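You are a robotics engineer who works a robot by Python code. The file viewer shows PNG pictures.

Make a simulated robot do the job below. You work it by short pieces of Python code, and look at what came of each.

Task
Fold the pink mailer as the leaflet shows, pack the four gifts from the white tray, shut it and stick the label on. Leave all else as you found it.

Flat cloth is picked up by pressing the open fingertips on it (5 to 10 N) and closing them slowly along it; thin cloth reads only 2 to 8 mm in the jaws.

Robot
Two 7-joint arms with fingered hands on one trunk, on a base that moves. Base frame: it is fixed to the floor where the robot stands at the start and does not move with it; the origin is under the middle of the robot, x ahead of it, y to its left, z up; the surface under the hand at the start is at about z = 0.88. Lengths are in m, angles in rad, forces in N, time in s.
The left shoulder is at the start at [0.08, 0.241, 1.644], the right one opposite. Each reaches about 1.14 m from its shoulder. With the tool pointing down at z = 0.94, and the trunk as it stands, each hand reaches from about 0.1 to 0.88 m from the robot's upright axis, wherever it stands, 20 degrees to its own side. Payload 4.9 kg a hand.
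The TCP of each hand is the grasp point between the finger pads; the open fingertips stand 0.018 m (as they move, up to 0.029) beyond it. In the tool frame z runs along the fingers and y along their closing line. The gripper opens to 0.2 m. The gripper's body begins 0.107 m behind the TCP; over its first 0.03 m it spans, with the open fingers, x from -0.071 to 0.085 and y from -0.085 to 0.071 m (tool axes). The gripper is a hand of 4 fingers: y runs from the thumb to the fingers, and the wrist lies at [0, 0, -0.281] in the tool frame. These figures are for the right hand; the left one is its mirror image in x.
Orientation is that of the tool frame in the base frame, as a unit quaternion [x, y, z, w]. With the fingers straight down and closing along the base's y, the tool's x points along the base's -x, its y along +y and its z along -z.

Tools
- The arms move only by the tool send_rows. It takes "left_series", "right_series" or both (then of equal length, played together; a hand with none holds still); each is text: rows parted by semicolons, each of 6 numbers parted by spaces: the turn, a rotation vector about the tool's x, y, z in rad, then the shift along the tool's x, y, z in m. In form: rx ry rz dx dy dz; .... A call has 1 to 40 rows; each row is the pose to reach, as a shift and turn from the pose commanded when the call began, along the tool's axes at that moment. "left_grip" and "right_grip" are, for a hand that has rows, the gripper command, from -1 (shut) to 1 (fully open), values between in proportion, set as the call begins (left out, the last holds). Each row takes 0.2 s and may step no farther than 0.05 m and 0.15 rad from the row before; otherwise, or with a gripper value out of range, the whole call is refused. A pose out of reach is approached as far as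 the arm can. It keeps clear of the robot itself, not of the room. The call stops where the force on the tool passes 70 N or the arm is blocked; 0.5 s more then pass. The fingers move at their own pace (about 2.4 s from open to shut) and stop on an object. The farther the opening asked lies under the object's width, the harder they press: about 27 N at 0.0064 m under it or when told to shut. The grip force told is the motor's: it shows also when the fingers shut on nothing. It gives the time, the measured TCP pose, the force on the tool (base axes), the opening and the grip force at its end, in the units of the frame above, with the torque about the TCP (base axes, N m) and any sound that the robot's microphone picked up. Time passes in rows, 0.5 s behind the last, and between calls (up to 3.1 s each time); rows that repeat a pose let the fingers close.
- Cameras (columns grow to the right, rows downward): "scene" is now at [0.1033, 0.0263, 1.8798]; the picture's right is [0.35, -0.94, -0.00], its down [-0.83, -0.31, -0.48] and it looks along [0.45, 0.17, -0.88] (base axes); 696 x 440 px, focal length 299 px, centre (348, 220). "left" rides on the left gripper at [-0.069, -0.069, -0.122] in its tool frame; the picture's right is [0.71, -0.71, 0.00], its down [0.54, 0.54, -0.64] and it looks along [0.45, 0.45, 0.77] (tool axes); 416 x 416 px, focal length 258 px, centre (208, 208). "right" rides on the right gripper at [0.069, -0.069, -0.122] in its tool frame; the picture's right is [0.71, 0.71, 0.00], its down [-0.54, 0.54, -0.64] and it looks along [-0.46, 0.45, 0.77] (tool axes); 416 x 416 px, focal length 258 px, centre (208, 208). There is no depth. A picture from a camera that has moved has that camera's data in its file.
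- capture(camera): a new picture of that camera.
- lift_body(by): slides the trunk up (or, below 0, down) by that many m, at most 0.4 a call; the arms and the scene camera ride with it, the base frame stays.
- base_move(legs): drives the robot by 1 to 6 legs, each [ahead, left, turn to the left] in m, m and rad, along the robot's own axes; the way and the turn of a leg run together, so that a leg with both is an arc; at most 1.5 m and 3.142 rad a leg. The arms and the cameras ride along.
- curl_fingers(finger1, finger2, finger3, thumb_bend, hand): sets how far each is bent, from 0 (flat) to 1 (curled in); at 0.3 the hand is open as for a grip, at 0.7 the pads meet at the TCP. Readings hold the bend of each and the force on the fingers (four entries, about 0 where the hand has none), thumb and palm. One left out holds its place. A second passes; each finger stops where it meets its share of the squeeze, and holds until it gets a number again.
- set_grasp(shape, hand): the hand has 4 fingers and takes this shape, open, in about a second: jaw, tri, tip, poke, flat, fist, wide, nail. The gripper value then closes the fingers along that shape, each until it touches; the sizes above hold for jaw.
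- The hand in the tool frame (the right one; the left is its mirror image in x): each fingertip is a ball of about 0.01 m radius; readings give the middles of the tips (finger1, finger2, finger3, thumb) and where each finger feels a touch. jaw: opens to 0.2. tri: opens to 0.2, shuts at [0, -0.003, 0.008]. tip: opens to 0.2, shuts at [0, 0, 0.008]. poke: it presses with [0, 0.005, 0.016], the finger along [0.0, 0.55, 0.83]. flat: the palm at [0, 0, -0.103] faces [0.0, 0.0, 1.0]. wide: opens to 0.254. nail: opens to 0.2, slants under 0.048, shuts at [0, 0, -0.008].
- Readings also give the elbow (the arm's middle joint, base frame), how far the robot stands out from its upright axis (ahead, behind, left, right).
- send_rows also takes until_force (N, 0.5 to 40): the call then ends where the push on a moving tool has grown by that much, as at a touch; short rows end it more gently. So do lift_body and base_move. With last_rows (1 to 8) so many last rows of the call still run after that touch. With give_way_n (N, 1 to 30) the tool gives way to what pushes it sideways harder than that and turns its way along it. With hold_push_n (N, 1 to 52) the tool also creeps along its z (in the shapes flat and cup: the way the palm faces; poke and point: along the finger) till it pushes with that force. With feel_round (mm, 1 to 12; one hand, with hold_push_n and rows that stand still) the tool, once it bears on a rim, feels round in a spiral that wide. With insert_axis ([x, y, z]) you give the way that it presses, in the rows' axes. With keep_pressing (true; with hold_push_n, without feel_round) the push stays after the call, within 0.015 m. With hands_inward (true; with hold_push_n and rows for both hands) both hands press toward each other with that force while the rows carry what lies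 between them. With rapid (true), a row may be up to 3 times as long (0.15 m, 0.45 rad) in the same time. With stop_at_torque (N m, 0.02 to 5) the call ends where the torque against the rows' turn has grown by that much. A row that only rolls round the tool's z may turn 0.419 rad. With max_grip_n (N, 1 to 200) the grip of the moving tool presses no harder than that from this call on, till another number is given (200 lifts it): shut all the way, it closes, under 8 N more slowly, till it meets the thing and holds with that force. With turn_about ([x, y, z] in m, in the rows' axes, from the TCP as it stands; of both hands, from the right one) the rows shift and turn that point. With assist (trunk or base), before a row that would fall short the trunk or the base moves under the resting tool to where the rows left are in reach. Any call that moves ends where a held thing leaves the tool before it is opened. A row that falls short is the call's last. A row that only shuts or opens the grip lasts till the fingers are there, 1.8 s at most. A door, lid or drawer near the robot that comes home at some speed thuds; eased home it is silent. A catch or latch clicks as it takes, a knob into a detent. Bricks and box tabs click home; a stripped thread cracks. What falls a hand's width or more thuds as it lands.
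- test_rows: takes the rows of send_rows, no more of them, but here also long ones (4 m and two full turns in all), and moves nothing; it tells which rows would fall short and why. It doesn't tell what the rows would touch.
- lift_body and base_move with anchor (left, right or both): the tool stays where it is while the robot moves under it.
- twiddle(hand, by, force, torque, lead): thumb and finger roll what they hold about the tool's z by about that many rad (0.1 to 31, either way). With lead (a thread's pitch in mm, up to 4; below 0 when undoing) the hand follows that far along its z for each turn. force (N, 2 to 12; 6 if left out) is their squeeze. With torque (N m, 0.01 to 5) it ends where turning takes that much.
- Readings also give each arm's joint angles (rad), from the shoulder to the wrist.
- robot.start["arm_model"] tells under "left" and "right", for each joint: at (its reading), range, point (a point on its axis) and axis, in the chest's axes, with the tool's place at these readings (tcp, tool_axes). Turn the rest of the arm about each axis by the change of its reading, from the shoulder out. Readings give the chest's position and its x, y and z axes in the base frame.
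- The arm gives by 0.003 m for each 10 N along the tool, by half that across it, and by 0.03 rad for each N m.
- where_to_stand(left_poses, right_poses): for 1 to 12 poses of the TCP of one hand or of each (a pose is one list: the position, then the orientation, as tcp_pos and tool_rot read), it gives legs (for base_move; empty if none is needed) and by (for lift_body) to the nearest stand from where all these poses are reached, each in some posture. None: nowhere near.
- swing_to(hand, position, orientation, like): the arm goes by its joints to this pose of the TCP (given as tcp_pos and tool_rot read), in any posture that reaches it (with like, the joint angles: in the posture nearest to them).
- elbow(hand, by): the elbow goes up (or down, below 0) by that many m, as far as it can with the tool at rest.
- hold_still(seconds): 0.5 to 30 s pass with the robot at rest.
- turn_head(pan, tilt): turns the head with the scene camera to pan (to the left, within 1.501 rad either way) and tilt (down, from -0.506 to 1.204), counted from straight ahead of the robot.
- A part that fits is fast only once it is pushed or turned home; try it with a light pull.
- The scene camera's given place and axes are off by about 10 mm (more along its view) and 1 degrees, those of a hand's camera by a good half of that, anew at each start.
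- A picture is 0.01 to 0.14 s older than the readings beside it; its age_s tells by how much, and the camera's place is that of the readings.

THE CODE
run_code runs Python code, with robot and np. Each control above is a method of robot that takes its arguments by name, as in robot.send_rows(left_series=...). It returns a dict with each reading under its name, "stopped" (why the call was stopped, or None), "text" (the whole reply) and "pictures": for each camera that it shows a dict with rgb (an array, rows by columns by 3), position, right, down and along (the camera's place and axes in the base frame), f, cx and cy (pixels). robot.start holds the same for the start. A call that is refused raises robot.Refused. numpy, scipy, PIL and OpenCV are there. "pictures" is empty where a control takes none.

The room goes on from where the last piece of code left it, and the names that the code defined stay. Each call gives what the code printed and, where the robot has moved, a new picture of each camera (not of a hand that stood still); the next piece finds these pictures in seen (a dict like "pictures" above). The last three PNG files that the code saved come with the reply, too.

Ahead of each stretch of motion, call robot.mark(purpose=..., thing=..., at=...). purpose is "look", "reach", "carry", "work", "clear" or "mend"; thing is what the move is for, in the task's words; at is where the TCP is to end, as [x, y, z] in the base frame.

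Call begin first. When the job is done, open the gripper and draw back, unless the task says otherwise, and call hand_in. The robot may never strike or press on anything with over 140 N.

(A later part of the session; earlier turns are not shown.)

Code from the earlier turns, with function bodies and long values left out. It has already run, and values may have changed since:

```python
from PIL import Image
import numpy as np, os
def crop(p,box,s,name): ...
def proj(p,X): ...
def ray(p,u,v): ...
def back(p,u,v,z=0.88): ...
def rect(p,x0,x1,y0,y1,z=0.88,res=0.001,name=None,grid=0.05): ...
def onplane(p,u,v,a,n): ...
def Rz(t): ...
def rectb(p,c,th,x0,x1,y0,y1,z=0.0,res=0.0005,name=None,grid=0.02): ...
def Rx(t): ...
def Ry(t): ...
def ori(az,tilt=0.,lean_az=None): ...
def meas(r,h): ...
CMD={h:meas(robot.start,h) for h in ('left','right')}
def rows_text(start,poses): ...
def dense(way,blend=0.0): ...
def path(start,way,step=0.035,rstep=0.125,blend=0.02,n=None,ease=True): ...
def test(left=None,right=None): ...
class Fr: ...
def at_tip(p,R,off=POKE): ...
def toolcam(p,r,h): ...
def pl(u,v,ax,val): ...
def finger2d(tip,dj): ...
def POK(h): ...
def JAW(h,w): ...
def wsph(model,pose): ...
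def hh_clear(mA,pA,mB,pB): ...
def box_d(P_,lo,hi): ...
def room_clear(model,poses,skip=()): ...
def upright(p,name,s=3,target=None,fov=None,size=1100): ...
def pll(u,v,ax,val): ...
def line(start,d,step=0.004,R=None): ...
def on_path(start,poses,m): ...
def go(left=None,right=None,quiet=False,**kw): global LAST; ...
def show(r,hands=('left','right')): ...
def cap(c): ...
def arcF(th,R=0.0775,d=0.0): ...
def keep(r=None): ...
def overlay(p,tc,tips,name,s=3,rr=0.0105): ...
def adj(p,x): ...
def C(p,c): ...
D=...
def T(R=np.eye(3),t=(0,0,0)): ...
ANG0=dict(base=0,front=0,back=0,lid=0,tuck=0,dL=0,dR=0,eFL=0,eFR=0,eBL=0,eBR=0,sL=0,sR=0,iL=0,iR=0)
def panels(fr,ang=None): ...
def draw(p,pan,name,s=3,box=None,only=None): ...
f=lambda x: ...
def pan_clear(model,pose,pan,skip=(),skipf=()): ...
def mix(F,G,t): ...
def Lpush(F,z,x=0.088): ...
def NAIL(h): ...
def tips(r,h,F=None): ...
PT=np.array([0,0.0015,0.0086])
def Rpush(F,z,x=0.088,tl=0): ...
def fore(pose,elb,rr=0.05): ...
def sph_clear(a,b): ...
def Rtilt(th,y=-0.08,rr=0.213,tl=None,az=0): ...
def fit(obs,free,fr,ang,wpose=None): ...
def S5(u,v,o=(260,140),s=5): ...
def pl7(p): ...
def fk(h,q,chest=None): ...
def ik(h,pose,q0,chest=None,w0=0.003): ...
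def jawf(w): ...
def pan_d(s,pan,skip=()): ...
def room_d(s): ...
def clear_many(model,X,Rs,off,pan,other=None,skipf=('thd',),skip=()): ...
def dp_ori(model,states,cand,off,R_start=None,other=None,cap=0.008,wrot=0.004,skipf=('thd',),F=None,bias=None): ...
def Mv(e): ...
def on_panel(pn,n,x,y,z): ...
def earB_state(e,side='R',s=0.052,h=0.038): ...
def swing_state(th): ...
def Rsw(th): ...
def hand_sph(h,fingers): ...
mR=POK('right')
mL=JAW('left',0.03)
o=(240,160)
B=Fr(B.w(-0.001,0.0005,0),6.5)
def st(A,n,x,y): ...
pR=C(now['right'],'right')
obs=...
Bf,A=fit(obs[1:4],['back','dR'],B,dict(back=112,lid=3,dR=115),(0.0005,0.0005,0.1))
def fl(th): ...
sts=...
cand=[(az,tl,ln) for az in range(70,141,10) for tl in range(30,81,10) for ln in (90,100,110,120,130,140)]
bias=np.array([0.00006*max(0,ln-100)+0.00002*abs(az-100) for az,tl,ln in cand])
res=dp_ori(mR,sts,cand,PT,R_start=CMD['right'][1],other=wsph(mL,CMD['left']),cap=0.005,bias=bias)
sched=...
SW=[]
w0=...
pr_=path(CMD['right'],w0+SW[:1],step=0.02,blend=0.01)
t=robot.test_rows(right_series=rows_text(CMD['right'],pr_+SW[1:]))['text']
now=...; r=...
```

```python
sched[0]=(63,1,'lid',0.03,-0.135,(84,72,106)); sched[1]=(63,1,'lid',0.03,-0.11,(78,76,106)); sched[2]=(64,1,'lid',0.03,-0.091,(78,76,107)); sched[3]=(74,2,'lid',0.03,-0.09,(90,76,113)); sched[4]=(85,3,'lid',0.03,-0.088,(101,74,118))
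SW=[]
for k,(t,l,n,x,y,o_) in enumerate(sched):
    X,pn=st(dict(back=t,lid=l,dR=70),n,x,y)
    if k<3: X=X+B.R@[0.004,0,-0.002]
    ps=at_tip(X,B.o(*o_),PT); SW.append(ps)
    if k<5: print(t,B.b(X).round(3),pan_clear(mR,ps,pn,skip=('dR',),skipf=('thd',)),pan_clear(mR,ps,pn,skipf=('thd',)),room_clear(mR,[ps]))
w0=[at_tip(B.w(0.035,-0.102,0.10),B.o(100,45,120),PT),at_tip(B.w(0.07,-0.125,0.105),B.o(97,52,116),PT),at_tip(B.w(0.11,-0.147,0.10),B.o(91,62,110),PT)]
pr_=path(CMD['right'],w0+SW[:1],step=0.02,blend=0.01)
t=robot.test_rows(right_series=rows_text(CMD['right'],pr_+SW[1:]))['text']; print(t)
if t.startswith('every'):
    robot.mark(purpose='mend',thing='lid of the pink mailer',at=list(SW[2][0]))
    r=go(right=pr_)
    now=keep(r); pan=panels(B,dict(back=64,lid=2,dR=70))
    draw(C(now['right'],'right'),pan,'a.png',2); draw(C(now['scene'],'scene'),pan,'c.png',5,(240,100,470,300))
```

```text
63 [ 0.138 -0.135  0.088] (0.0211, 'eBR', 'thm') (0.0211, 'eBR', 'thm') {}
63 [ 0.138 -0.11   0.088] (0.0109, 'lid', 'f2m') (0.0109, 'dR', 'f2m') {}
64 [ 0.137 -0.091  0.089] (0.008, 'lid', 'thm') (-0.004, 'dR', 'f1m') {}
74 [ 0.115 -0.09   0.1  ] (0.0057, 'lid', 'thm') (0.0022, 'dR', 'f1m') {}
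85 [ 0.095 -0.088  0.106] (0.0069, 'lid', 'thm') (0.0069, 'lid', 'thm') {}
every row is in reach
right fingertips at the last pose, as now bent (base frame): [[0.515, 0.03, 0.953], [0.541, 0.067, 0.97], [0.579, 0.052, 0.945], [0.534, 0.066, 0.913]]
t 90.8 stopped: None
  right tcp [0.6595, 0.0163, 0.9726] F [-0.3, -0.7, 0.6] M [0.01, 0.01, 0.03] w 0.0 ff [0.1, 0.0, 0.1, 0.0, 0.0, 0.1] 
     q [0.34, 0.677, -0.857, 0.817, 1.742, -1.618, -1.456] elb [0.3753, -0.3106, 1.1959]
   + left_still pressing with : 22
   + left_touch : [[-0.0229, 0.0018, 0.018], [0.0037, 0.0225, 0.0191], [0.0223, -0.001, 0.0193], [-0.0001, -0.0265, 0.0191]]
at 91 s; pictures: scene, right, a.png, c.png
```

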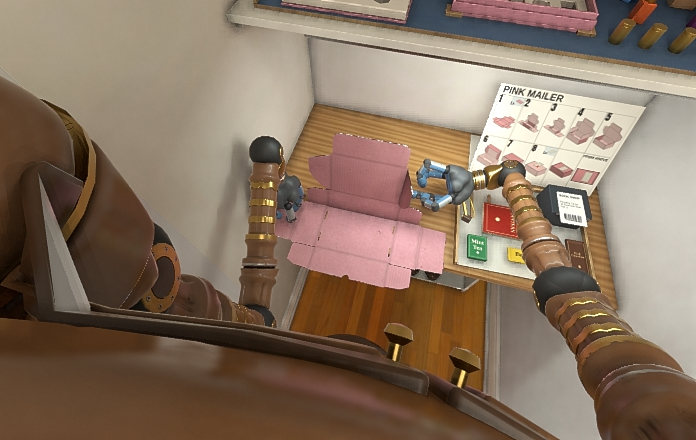

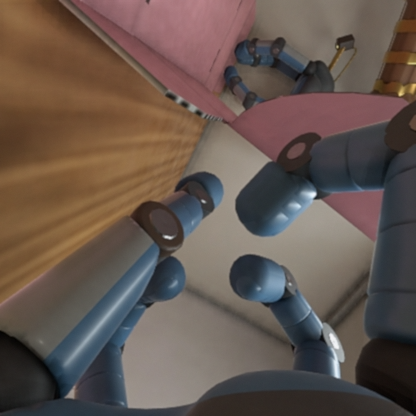

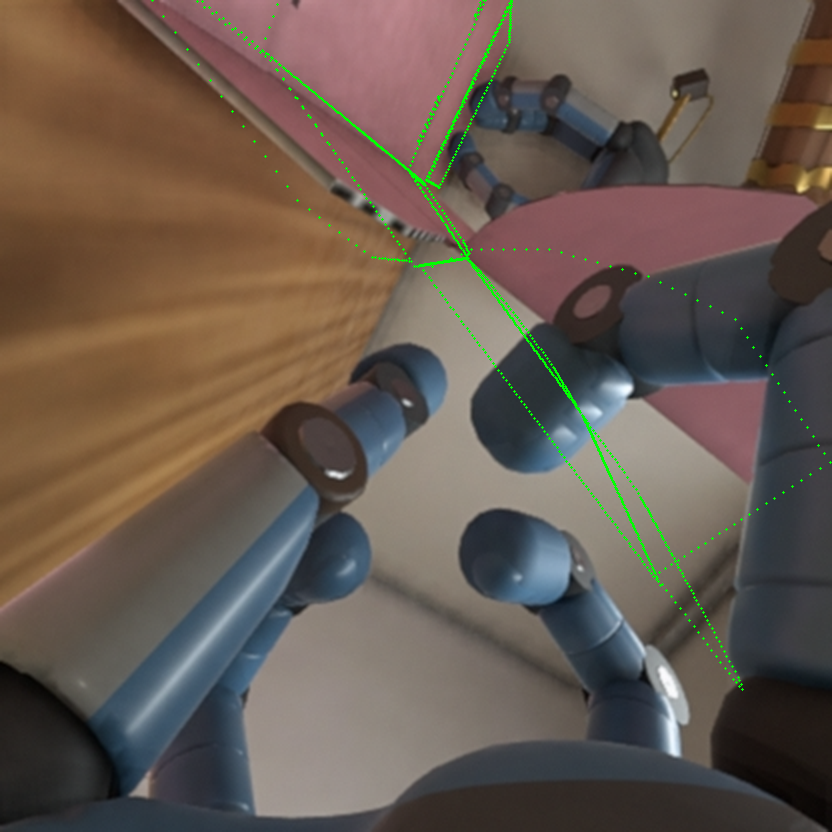

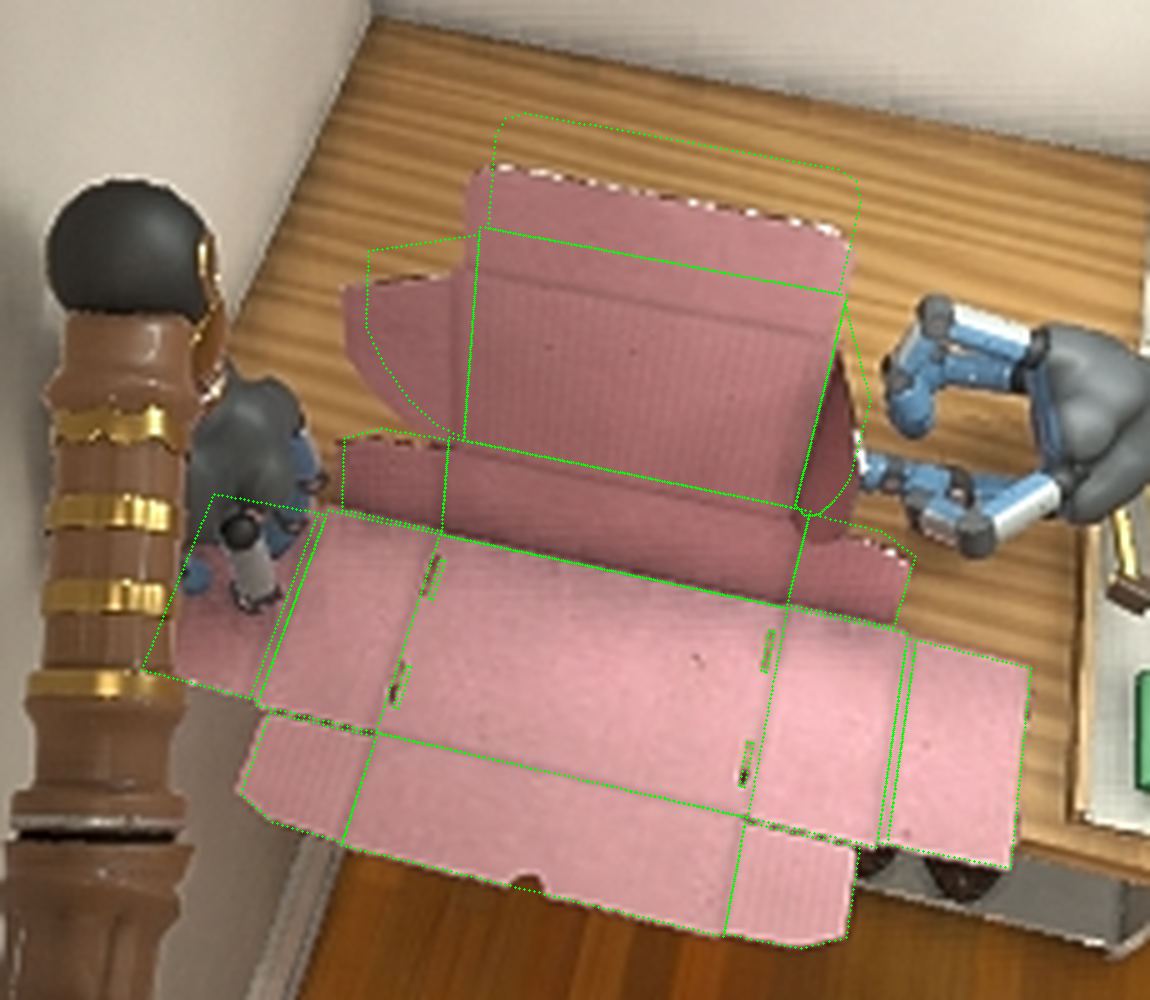

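```python
pR=C(now['right'],'right'); sc=C(now['scene'],'scene'); o=(240,100)
obs=[(*S5(344,288,o),'dL',(0.120,0.068)),(*S5(463,268,o),'lid',(0.147,0.107)),(*S5(835,340,o),'lid',(0.147,-0.107)),(*S5(450,446,o),'back',(0.077,0.114)),(pR,466/2,250/2,'lid',(0.002,-0.109)),(pR,335/2,188/2,'eBR',(0.06,-0.071)),(pR,805/2,197/2,'dR',(0.068,-0.068)),(*S5(858,436,o),'dR',(0.120,-0.068))]
Bf,A=fit(obs,['back','lid','dR','dL'],B,dict(back=72,lid=6,dR=78,dL=0),(0.001,0.001,0.2))
pan=panels(Bf,A); draw(pR,pan,'a.png',2); draw(sc,pan,'c.png',5,(240,100,470,300))
```

```text
shift [1.000e-03 1.000e-04 1.367e-01] {'back': np.float64(74.9), 'lid': np.float64(2.7), 'dR': np.float64(71.8), 'dL': np.float64(4.8)} res [ 0.2  0.1 -0.  -0.2  0.2 -0.5  0.   1.  -1.9 -1.3  0.1 -2.6 -0.9  2.3
 -0.3  4.3]
at 91 s; pictures: a.png, c.png
```

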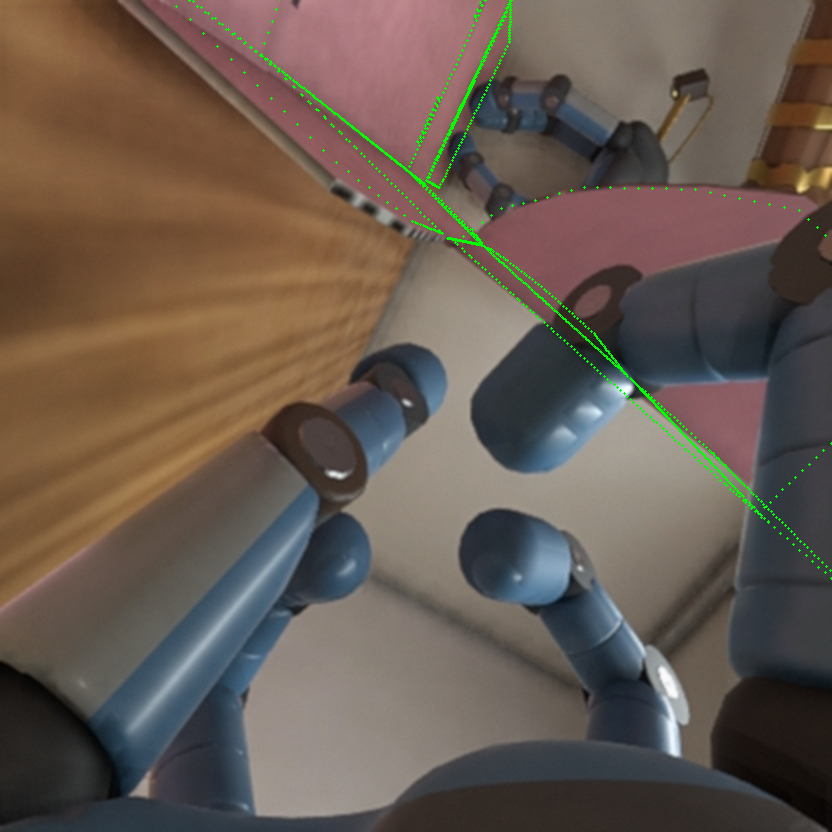

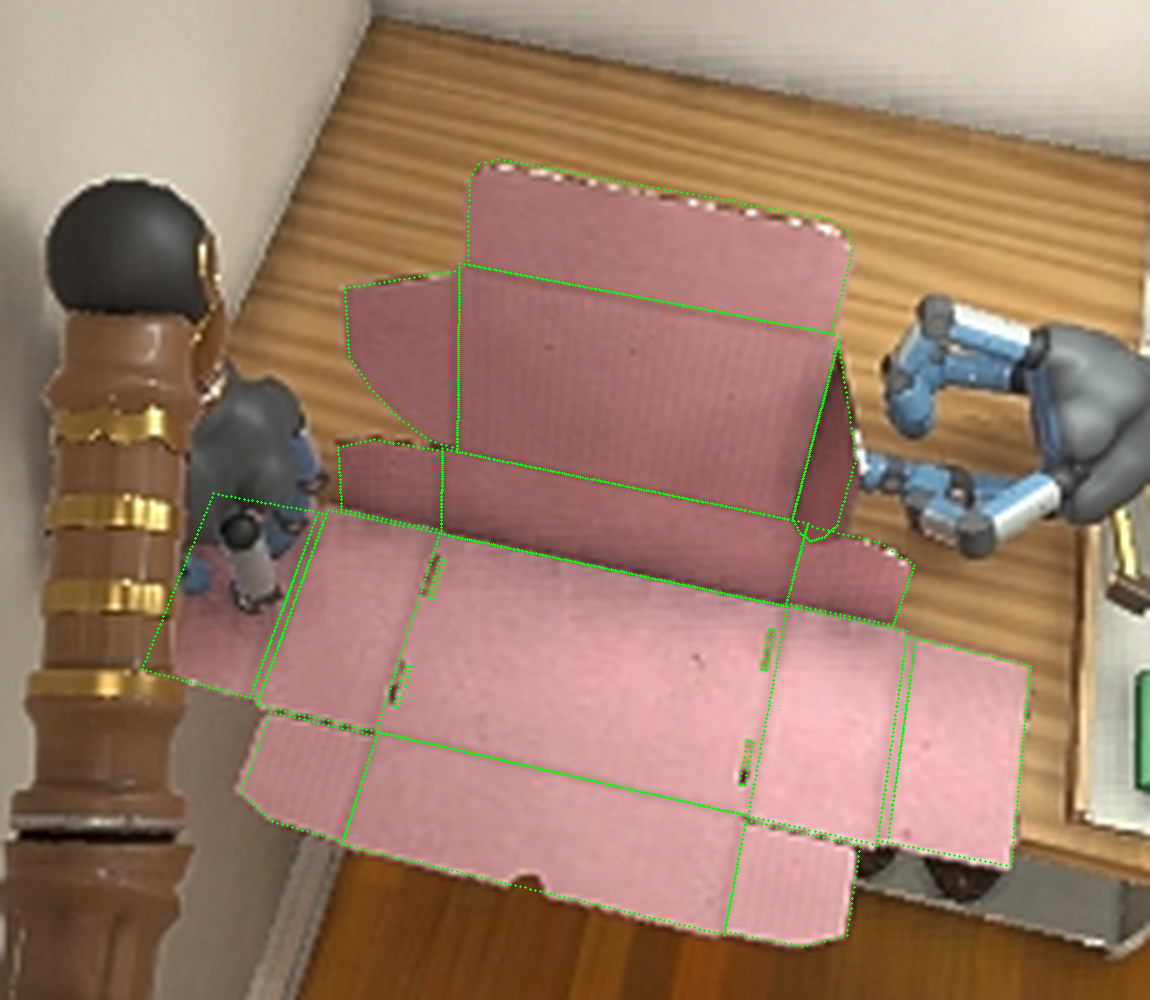

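```python
import time, inspect
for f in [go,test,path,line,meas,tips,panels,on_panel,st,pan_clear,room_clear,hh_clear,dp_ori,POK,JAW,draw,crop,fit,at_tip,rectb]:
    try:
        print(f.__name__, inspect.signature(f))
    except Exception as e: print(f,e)
print(D)
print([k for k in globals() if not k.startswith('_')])
for i,s in enumerate(SW):
    print(i, np.round(B.b(s[0]),3), np.round(s[1].as_quat(),3) if hasattr(s[1],'as_quat') else s[1])
print(CMD)
```

```text
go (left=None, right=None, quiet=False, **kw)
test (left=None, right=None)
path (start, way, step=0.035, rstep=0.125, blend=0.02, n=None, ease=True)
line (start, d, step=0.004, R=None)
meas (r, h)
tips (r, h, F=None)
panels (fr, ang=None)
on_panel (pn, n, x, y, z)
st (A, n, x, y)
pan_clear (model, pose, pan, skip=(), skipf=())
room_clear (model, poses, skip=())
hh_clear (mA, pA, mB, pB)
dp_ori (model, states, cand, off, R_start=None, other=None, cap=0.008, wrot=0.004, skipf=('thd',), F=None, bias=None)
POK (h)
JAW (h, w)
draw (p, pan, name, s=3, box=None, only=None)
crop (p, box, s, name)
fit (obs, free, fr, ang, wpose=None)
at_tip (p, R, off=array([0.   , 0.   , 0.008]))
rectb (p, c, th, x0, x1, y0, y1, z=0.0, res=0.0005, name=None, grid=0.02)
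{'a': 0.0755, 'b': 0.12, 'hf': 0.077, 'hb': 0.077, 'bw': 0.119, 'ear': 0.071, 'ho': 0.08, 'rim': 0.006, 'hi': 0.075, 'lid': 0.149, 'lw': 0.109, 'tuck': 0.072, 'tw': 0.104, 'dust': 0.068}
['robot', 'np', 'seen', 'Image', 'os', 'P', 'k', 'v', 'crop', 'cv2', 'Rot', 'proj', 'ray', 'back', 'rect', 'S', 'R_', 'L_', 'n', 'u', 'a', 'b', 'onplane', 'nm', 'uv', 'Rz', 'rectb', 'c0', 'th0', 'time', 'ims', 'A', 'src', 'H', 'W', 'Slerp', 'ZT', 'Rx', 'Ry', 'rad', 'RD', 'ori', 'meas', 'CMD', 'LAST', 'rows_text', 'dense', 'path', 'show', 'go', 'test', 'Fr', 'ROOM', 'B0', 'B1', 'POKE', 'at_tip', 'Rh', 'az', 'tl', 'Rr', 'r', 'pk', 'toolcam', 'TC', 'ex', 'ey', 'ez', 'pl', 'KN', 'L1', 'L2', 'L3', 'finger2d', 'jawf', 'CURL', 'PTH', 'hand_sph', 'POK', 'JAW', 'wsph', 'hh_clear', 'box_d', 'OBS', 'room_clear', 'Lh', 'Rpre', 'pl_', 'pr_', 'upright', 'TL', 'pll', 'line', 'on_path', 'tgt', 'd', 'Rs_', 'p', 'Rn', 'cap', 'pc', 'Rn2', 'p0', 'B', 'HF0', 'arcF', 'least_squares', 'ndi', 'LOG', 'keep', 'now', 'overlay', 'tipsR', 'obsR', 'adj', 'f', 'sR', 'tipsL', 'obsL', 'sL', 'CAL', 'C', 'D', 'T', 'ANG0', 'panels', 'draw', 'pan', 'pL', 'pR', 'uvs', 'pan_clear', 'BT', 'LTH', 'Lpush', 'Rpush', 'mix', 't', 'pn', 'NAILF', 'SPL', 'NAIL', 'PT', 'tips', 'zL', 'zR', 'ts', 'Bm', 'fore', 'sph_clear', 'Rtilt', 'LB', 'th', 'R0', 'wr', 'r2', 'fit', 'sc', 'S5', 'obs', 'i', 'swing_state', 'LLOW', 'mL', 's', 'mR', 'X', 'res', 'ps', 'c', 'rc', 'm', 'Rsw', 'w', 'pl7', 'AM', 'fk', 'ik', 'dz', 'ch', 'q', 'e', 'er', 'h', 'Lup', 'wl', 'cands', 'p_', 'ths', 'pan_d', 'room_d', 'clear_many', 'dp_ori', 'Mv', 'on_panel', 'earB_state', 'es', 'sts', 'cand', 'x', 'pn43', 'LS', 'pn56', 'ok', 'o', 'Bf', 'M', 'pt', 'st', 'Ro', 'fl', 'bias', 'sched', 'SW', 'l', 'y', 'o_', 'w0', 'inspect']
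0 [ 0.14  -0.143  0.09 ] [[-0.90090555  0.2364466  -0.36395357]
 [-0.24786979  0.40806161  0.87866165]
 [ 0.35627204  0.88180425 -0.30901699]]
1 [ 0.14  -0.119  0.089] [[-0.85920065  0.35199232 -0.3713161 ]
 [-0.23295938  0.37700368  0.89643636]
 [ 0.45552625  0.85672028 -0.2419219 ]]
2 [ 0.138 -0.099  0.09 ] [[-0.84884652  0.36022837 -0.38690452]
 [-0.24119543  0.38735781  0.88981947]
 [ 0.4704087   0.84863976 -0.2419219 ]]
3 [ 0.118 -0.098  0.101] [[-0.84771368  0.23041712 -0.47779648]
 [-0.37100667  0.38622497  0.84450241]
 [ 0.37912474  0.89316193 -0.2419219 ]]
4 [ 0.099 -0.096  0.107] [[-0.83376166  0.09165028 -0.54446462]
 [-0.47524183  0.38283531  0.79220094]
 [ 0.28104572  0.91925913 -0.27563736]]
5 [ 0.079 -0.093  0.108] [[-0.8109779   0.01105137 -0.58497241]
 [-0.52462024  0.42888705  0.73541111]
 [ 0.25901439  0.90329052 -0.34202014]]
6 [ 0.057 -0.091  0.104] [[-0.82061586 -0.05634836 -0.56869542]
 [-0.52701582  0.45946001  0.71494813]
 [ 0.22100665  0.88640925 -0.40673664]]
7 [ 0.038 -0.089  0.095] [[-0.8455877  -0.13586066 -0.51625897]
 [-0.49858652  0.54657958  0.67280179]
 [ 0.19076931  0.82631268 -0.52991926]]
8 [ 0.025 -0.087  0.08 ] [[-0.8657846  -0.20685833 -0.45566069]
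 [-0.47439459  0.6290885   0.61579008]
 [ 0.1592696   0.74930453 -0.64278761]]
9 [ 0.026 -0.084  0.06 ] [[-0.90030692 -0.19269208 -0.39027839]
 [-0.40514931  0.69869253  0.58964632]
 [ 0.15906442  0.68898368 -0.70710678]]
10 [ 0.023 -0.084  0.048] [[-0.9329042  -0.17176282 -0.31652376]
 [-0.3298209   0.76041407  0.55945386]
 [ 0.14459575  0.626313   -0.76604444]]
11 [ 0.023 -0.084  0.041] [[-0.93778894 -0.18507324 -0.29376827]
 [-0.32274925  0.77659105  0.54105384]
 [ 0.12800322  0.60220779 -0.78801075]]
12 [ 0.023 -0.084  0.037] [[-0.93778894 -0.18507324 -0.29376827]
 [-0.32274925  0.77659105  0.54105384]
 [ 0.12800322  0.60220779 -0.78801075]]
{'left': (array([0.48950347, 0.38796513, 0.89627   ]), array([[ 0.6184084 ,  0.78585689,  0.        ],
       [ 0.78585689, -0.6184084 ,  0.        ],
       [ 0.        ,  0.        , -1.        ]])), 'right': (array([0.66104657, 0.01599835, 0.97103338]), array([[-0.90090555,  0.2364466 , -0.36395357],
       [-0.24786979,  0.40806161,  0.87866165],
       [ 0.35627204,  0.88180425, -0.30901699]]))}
at 91 s; pictures: none, as the robot has not moved
```

```python
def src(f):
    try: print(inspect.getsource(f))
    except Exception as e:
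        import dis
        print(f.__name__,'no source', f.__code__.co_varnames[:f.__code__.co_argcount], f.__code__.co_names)
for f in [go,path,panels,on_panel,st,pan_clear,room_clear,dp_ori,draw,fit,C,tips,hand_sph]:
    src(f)
print(ANG0)
print(type(mL), type(mR))
```

```text
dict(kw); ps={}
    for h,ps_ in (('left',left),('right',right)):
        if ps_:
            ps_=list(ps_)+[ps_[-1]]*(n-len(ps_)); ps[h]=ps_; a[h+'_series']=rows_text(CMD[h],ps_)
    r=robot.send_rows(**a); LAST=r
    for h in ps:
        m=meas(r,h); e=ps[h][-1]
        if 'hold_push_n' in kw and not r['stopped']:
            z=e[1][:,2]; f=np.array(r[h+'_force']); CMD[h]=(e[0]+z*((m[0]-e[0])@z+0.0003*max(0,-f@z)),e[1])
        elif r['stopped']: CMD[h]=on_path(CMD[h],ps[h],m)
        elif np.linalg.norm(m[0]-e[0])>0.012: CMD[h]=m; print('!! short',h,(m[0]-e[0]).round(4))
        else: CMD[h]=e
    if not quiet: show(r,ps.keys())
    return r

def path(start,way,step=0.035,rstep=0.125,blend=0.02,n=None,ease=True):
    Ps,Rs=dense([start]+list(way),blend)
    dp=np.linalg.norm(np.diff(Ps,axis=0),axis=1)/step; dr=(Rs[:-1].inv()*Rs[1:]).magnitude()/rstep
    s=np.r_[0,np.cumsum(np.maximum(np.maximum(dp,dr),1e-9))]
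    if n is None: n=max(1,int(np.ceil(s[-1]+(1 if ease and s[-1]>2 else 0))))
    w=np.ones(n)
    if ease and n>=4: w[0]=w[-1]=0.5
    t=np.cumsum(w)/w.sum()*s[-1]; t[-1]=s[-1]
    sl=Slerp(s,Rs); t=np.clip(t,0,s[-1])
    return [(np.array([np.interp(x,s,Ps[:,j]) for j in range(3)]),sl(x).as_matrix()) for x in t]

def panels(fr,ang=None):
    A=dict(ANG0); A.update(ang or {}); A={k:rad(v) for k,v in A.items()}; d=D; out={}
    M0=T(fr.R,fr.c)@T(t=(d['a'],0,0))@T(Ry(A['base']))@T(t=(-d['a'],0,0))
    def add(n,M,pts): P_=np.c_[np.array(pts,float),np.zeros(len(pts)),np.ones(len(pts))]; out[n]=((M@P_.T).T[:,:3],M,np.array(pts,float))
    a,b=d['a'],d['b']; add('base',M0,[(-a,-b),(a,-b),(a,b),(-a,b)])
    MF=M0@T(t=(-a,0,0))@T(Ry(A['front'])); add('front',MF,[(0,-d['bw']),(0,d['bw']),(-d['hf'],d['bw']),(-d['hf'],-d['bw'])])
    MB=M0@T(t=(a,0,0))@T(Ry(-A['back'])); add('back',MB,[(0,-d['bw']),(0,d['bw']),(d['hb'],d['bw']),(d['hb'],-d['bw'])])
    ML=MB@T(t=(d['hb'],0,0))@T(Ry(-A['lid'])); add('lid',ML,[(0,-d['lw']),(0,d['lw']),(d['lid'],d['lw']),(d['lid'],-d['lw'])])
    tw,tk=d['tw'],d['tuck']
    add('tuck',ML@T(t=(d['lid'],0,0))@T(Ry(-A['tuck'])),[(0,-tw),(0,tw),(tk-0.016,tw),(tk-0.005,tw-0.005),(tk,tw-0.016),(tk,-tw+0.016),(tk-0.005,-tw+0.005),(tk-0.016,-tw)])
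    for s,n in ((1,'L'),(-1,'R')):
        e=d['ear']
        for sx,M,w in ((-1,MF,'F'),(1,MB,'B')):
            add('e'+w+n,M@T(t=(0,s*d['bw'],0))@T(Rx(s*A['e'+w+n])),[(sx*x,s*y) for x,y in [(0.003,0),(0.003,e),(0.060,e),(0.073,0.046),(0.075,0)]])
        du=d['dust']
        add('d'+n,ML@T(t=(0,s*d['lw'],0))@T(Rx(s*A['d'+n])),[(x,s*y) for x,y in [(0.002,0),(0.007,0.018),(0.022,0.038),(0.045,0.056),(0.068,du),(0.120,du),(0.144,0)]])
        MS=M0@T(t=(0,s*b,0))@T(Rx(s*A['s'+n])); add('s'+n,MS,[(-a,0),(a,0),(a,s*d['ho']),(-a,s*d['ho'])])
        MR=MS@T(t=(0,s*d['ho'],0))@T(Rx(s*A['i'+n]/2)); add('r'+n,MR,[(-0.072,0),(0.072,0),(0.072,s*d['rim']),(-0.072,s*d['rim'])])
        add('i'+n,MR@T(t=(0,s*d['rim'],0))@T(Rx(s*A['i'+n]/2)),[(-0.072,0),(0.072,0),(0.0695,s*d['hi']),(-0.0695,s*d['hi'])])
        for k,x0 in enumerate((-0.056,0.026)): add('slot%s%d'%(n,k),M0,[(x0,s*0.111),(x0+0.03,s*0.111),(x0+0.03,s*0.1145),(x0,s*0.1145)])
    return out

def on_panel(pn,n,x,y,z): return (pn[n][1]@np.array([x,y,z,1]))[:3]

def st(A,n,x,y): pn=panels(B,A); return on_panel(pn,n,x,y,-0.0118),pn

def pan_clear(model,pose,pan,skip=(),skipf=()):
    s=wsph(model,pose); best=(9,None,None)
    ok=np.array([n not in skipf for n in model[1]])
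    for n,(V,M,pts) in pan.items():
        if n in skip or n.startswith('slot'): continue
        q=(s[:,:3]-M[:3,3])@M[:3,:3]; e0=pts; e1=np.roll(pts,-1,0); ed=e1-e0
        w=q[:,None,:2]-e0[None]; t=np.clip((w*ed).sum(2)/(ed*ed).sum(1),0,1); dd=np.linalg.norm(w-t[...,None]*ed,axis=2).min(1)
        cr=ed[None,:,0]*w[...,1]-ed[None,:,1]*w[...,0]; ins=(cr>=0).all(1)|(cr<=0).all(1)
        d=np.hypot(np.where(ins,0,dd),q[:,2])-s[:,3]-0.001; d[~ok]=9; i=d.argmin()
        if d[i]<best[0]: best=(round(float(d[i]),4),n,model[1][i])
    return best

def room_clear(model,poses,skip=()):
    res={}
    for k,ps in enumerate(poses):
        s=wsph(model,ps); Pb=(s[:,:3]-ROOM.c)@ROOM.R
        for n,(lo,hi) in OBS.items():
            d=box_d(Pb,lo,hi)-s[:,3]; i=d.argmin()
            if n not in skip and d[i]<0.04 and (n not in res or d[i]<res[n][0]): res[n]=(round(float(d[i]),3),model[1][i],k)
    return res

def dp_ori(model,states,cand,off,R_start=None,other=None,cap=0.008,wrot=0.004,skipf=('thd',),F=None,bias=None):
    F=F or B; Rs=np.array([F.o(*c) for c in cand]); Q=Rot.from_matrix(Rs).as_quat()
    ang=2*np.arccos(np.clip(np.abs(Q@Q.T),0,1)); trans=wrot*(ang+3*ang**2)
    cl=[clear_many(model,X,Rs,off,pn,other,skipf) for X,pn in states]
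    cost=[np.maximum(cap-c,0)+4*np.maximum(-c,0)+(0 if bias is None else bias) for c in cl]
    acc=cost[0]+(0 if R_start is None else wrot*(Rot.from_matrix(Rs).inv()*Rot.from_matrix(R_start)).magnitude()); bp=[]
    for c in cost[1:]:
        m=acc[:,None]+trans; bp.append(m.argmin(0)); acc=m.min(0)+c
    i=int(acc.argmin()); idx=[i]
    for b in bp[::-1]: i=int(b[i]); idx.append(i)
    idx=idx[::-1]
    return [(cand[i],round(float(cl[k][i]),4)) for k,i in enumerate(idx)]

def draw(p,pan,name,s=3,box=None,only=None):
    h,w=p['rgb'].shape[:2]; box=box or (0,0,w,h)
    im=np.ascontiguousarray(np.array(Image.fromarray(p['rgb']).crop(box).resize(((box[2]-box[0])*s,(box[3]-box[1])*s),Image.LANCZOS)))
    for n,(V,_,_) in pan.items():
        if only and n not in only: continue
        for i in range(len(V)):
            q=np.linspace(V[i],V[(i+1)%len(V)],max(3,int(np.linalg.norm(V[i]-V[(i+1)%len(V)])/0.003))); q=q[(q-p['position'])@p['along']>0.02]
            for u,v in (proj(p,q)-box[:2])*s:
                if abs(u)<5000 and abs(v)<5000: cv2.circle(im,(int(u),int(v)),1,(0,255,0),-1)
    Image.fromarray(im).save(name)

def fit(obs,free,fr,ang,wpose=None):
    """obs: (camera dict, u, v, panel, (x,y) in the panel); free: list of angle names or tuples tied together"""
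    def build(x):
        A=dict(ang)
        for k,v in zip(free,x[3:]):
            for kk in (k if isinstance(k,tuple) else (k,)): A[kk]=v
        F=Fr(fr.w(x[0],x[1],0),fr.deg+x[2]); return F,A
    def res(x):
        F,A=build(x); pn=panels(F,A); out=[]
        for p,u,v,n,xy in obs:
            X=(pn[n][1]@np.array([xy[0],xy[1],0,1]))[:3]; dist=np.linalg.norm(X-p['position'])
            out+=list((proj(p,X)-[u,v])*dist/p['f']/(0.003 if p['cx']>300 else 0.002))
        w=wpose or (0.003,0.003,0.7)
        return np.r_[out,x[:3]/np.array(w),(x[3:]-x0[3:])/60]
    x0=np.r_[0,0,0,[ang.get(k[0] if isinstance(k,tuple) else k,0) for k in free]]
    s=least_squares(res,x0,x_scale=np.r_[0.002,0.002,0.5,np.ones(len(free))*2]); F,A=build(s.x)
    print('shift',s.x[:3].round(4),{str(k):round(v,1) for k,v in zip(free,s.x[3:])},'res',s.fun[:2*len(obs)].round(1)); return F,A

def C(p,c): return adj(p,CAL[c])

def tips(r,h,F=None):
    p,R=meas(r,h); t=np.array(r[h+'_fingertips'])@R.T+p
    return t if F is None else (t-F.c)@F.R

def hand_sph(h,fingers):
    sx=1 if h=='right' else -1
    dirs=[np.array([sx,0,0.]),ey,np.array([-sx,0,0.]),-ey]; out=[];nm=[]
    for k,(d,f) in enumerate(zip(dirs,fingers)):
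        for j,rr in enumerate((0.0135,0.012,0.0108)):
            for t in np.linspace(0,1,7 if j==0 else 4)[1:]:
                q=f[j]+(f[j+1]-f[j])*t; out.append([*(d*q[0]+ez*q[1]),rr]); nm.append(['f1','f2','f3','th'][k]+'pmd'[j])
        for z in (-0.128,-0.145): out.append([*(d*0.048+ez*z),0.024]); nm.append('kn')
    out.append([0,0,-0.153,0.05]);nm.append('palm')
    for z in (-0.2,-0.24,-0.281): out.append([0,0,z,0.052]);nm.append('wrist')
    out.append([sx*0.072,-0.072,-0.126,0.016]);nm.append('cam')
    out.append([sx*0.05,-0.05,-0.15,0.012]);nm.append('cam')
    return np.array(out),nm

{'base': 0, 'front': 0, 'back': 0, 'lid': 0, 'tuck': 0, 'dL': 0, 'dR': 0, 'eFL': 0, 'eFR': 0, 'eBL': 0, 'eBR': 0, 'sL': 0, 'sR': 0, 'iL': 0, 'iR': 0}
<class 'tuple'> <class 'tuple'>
at 91 s; pictures: none, as the robot has not moved
```

```python
now={c:cap(c) for c in ['scene','left','right']}
sc=now['scene']
print(type(sc), sc.keys() if hasattr(sc,'keys') else None)
A=dict(ANG0); 
print(A)
Image.fromarray(sc['rgb']).resize((1392,880),Image.LANCZOS).save('s.png')
Image.fromarray(np.hstack([now['left']['rgb'],now['right']['rgb']])).resize((1664,832),Image.LANCZOS).save('h.png')
```

```text
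<class 'dict'> dict_keys(['position', 'right', 'down', 'along', 'f', 'cx', 'cy', 'age_s', 'rgb'])
{'base': 0, 'front': 0, 'back': 0, 'lid': 0, 'tuck': 0, 'dL': 0, 'dR': 0, 'eFL': 0, 'eFR': 0, 'eBL': 0, 'eBR': 0, 'sL': 0, 'sR': 0, 'iL': 0, 'iR': 0}
at 91 s; pictures: s.png, h.png
```

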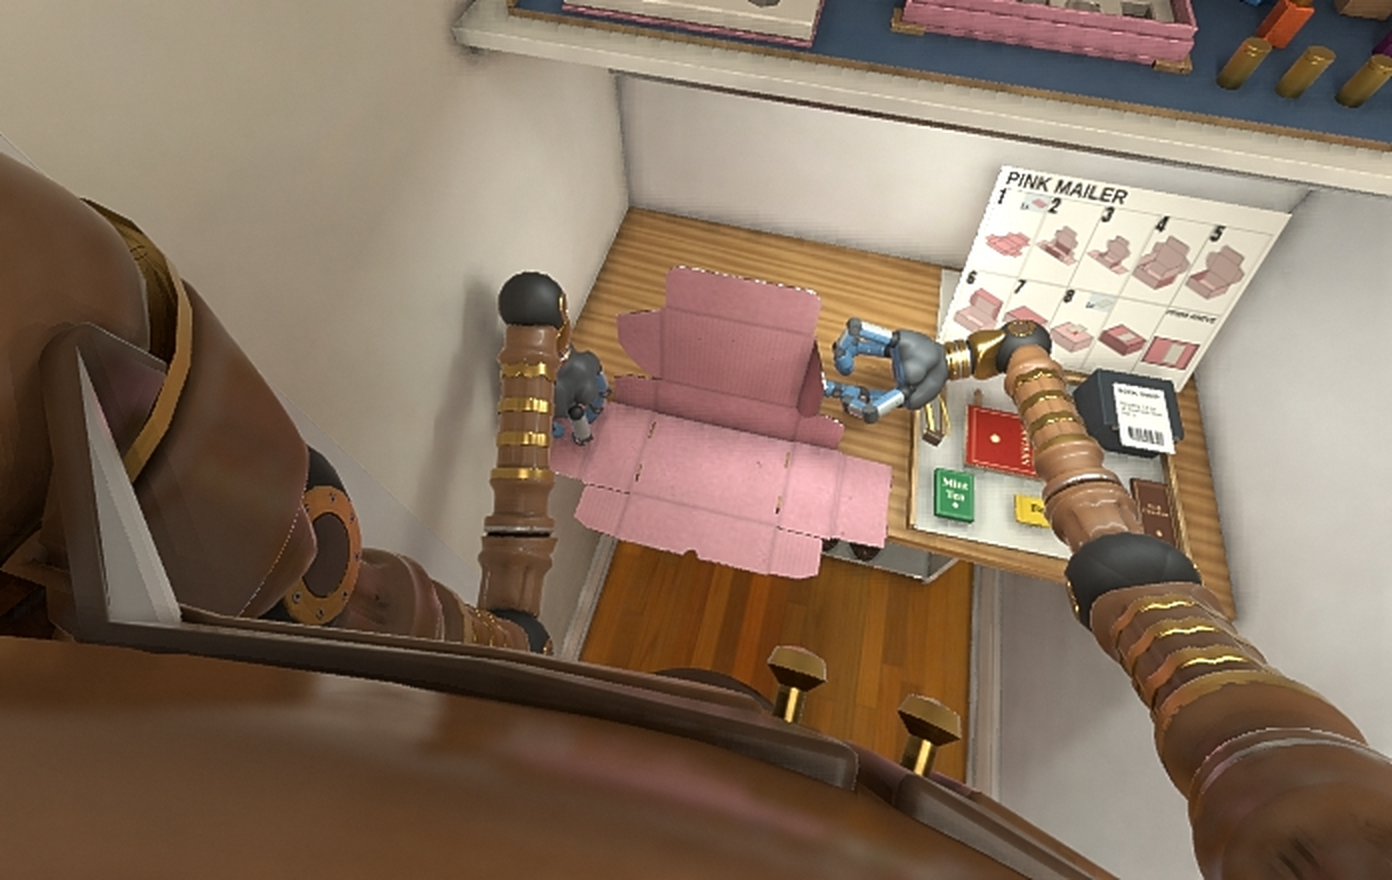

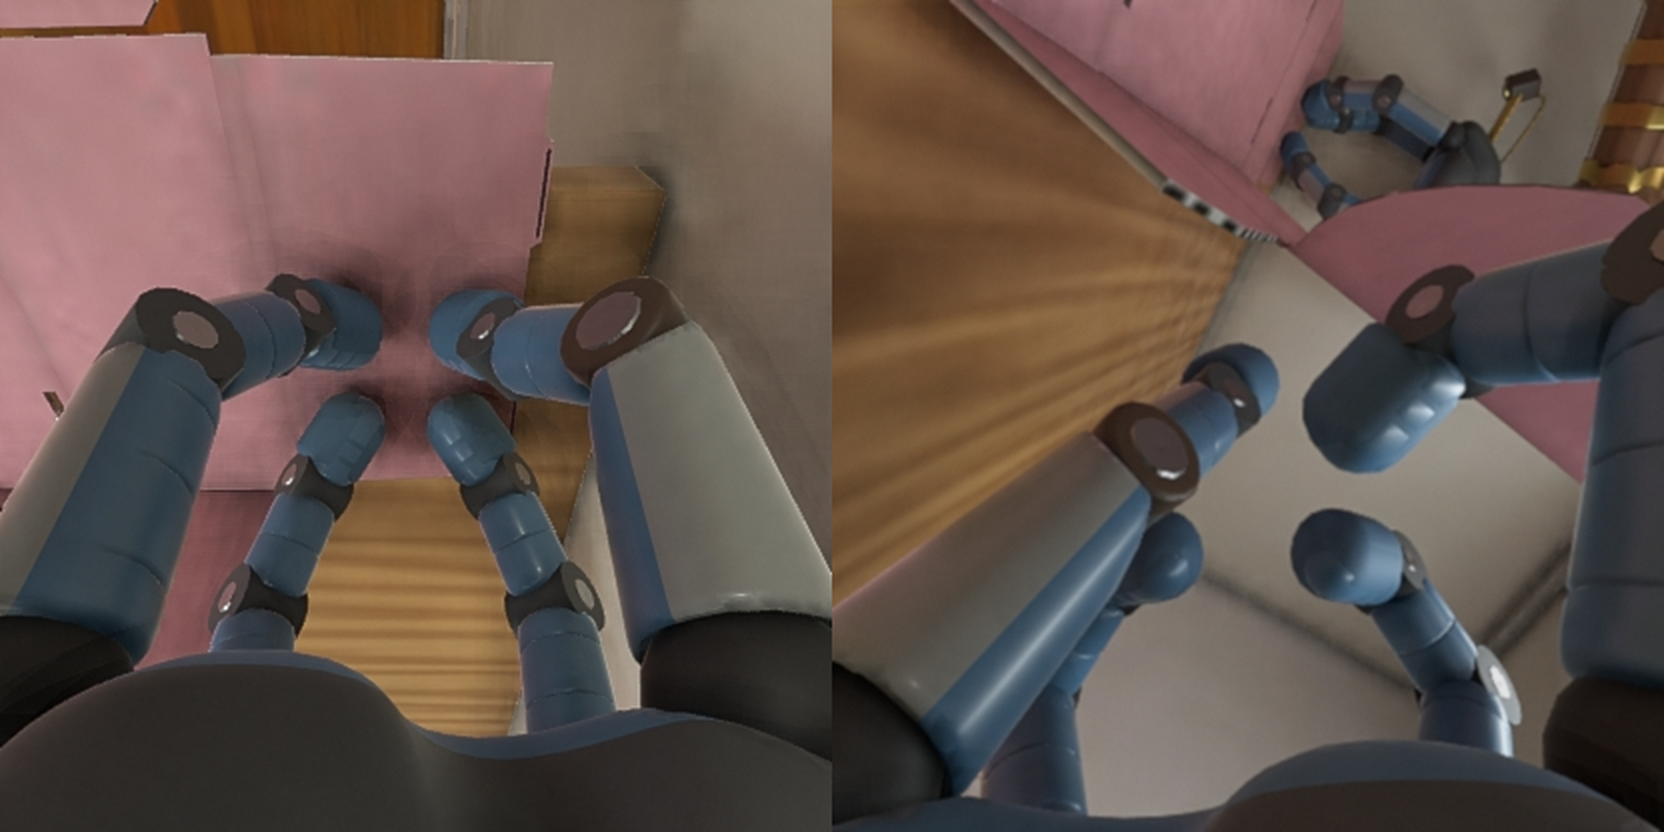

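```python
TH=[63,63,63,74,85,96,108,120,132,143,152,158,161]
for i,(s,t) in enumerate(zip(SW,TH)):
    A=dict(back=max(t,74),lid=3,dR=75)
    pn=panels(B,A)
    lo=min(V[:,2].min() for n,(V,_,_) in pn.items() if n in('dR','dL','tuck','lid'))
    print(i,t,np.round(B.b(s[0]+s[1]@PT),3),'R',pan_clear(mR,s,pn,skipf=('thd',)),'L',pan_clear(mL,CMD['left'],pn,skip=('iL','sL','rL')),'low',round(lo-0.8813,3))
print(room_clear(mR,SW))
pin=path(CMD['right'],SW[1:11],step=0.022,rstep=0.12,blend=0.005)
print(len(pin)); print(test(right=pin))
```

```text
0 63 [ 0.138 -0.135  0.088] R (0.0317, 'eBR', 'thm') L (0.0257, 'eBL', 'f2p') low 0.074
1 63 [ 0.138 -0.11   0.088] R (0.0239, 'dR', 'f1m') L (0.0257, 'eBL', 'f2p') low 0.074
2 63 [ 0.137 -0.091  0.089] R (0.0057, 'dR', 'f1m') L (0.0257, 'eBL', 'f2p') low 0.074
3 74 [ 0.115 -0.09   0.1  ] R (0.0061, 'dR', 'thm') L (0.0257, 'eBL', 'f2p') low 0.074
4 85 [ 0.095 -0.088  0.106] R (0.0069, 'lid', 'thm') L (0.0152, 'eBL', 'f2p') low 0.077
5 96 [ 0.075 -0.086  0.106] R (0.0073, 'lid', 'thm') L (0.0059, 'eBL', 'f2p') low 0.077
6 108 [ 0.053 -0.084  0.102] R (0.0061, 'dR', 'thm') L (0.0011, 'eBL', 'f2p') low 0.073
7 120 [ 0.034 -0.082  0.091] R (0.0058, 'lid', 'thm') L (0.0047, 'eBL', 'f2m') low 0.063
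8 132 [ 0.022 -0.08   0.075] R (0.0047, 'lid', 'f1m') L (0.0086, 'eBL', 'f2m') low 0.047
9 143 [ 0.023 -0.078  0.055] R (0.004, 'dR', 'f1m') L (0.0121, 'eBL', 'f2m') low 0.027
10 152 [ 0.021 -0.078  0.042] R (0.0075, 'back', 'thm') L (0.0133, 'eBL', 'f2m') low 0.005
11 158 [ 0.021 -0.078  0.035] R (0.0078, 'back', 'thm') L (0.0149, 'eBL', 'f2m') low -0.011
12 161 [ 0.021 -0.078  0.031] R (0.0076, 'back', 'thm') L (0.0159, 'eBL', 'f2m') low -0.019
{'table': (0.021, 'thd', 12)}
12
every row is in reach
right fingertips at the last pose, as now bent (base frame): [[0.517, 0.029, 0.964], [0.543, 0.066, 0.981], [0.58, 0.052, 0.954], [0.534, 0.066, 0.924]]
None
at 91 s; pictures: scene
```

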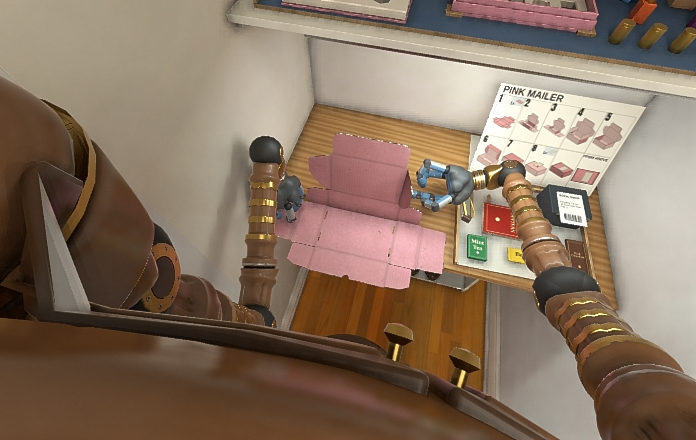

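```python
robot.mark(purpose='work',thing='back wall of the pink mailer',at=[float(x) for x in SW[10][0]])
r=go(right=pin+[pin[-1]])
mx=keep(r)
print(r['stopped'])
if not r['stopped']:
    pb=path(CMD['right'],SW[9:2:-1],step=0.028,rstep=0.13,blend=0.005)
    r=go(right=pb)
    now=keep(r)
ims=[np.array(Image.fromarray(x['scene']['rgb']).crop((250,110,470,300)).resize((880,760),Image.LANCZOS)) for x in (mx,now)]
Image.fromarray(np.hstack(ims)).save('a.png')
```

```text
t 93.9 stopped: None
  right tcp [0.5383, 0.0602, 0.9364] F [3.4, -1.4, 14.6] M [0.16, 0.15, -0.01] w 0.0 ff [0.3, 0.0, 0.0, 0.0, 13.8, 0.1] 
     q [0.574, 0.464, -1.18, 1.531, 1.129, -1.602, -1.175] elb [0.2816, -0.3235, 1.131]
   + left_still pressing with : 22
   + left_touch : [[-0.0225, -0.0021, 0.0187], [-0.002, 0.0223, 0.0194], [0.023, 0.0014, 0.0191], [-0.0014, -0.0257, 0.0189]]
   + right_touch : [[0.0612, 0.002, -0.0196], None, None, [0.0057, 0.0099, 0.0134]]
None
t 96.5 stopped: None
  right tcp [0.6323, 0.0588, 0.9832] F [-0.1, 0.5, 0.2] M [0.05, 0.02, 0.01] w 0.0 ff [0.0, 0.0, 0.0, 0.0, 0.1, 0.1] 
     q [0.209, 0.714, -0.831, 0.707, 1.806, -1.695, -1.504] elb [0.3948, -0.2777, 1.2055]
   + left_still pressing with : 22
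   + left_touch : [[-0.0232, -0.0007, 0.0199], [-0.0023, 0.0246, 0.0199], [0.0226, 0.0008, 0.0201], [0.0, -0.0258, 0.0194]]
at 97 s; pictures: scene, right, a.png
```

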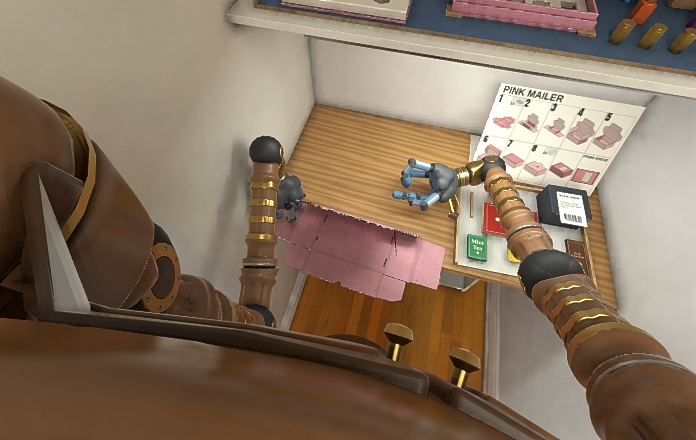

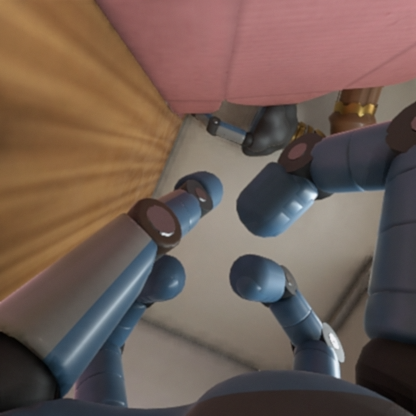

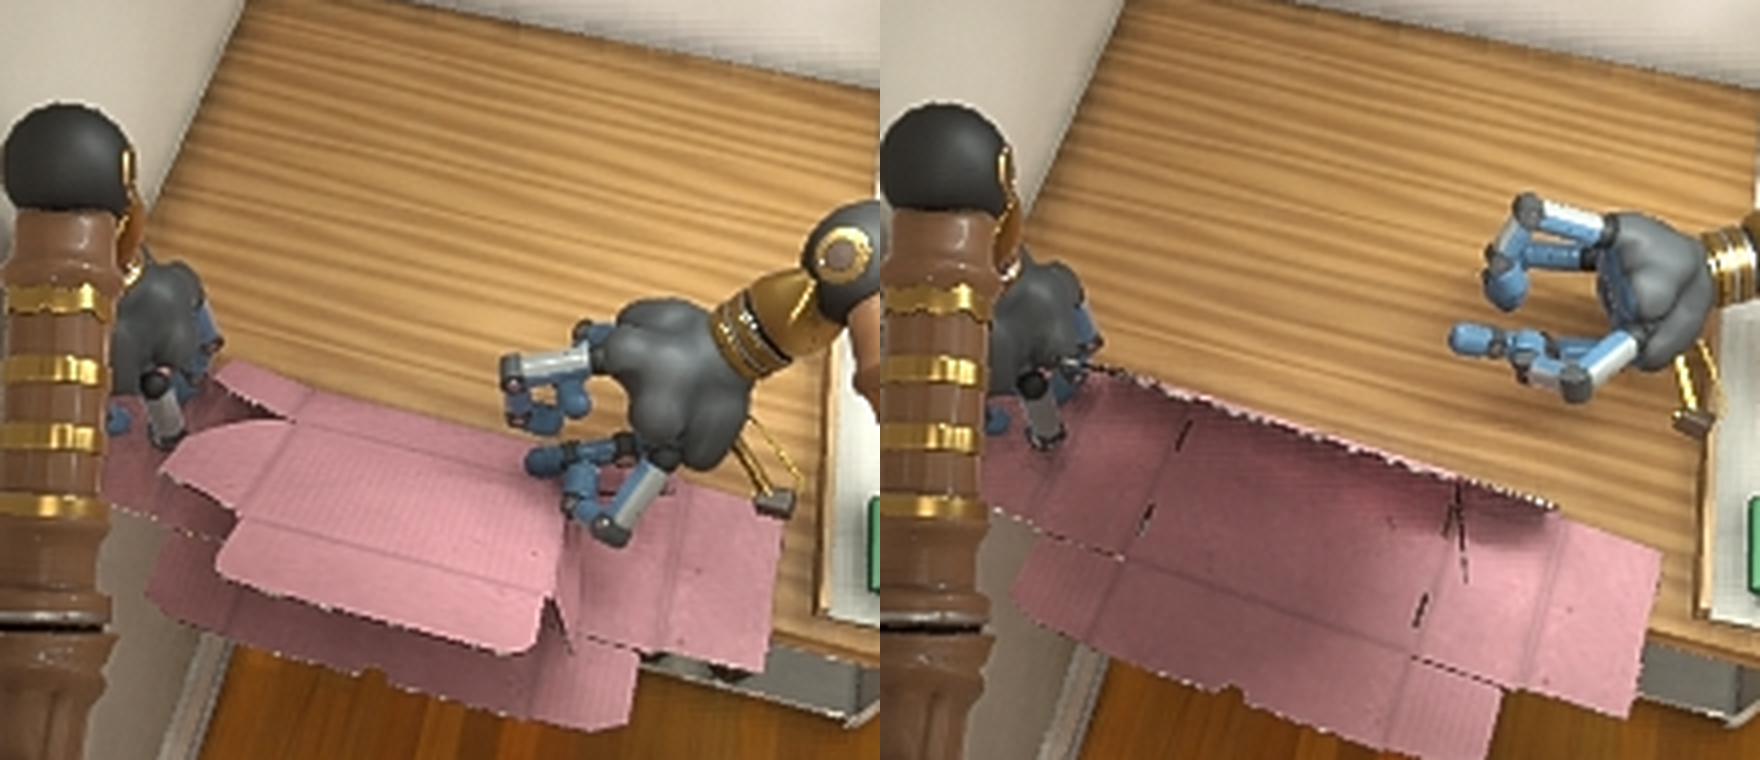

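```python
now={c:cap(c) for c in ['scene','left','right']}
sc=now['scene']
draw(C(sc,'scene'),panels(B,dict(back=110,lid=3,dR=75)),'a.png',s=6,box=(255,170,460,315))
crop(sc,(255,170,460,315),6,'b.png')
Image.fromarray(np.hstack([now['left']['rgb'],mx['left']['rgb'] if 'left' in mx else now['left']['rgb'],mx['right']['rgb']])).resize((1872,624),Image.LANCZOS).save('h.png')
print(np.round(B.b(C(sc,'scene')['position']),3))
```

```text
[-0.414 -0.072  0.879]
at 97 s; pictures: a.png, b.png, h.png
```

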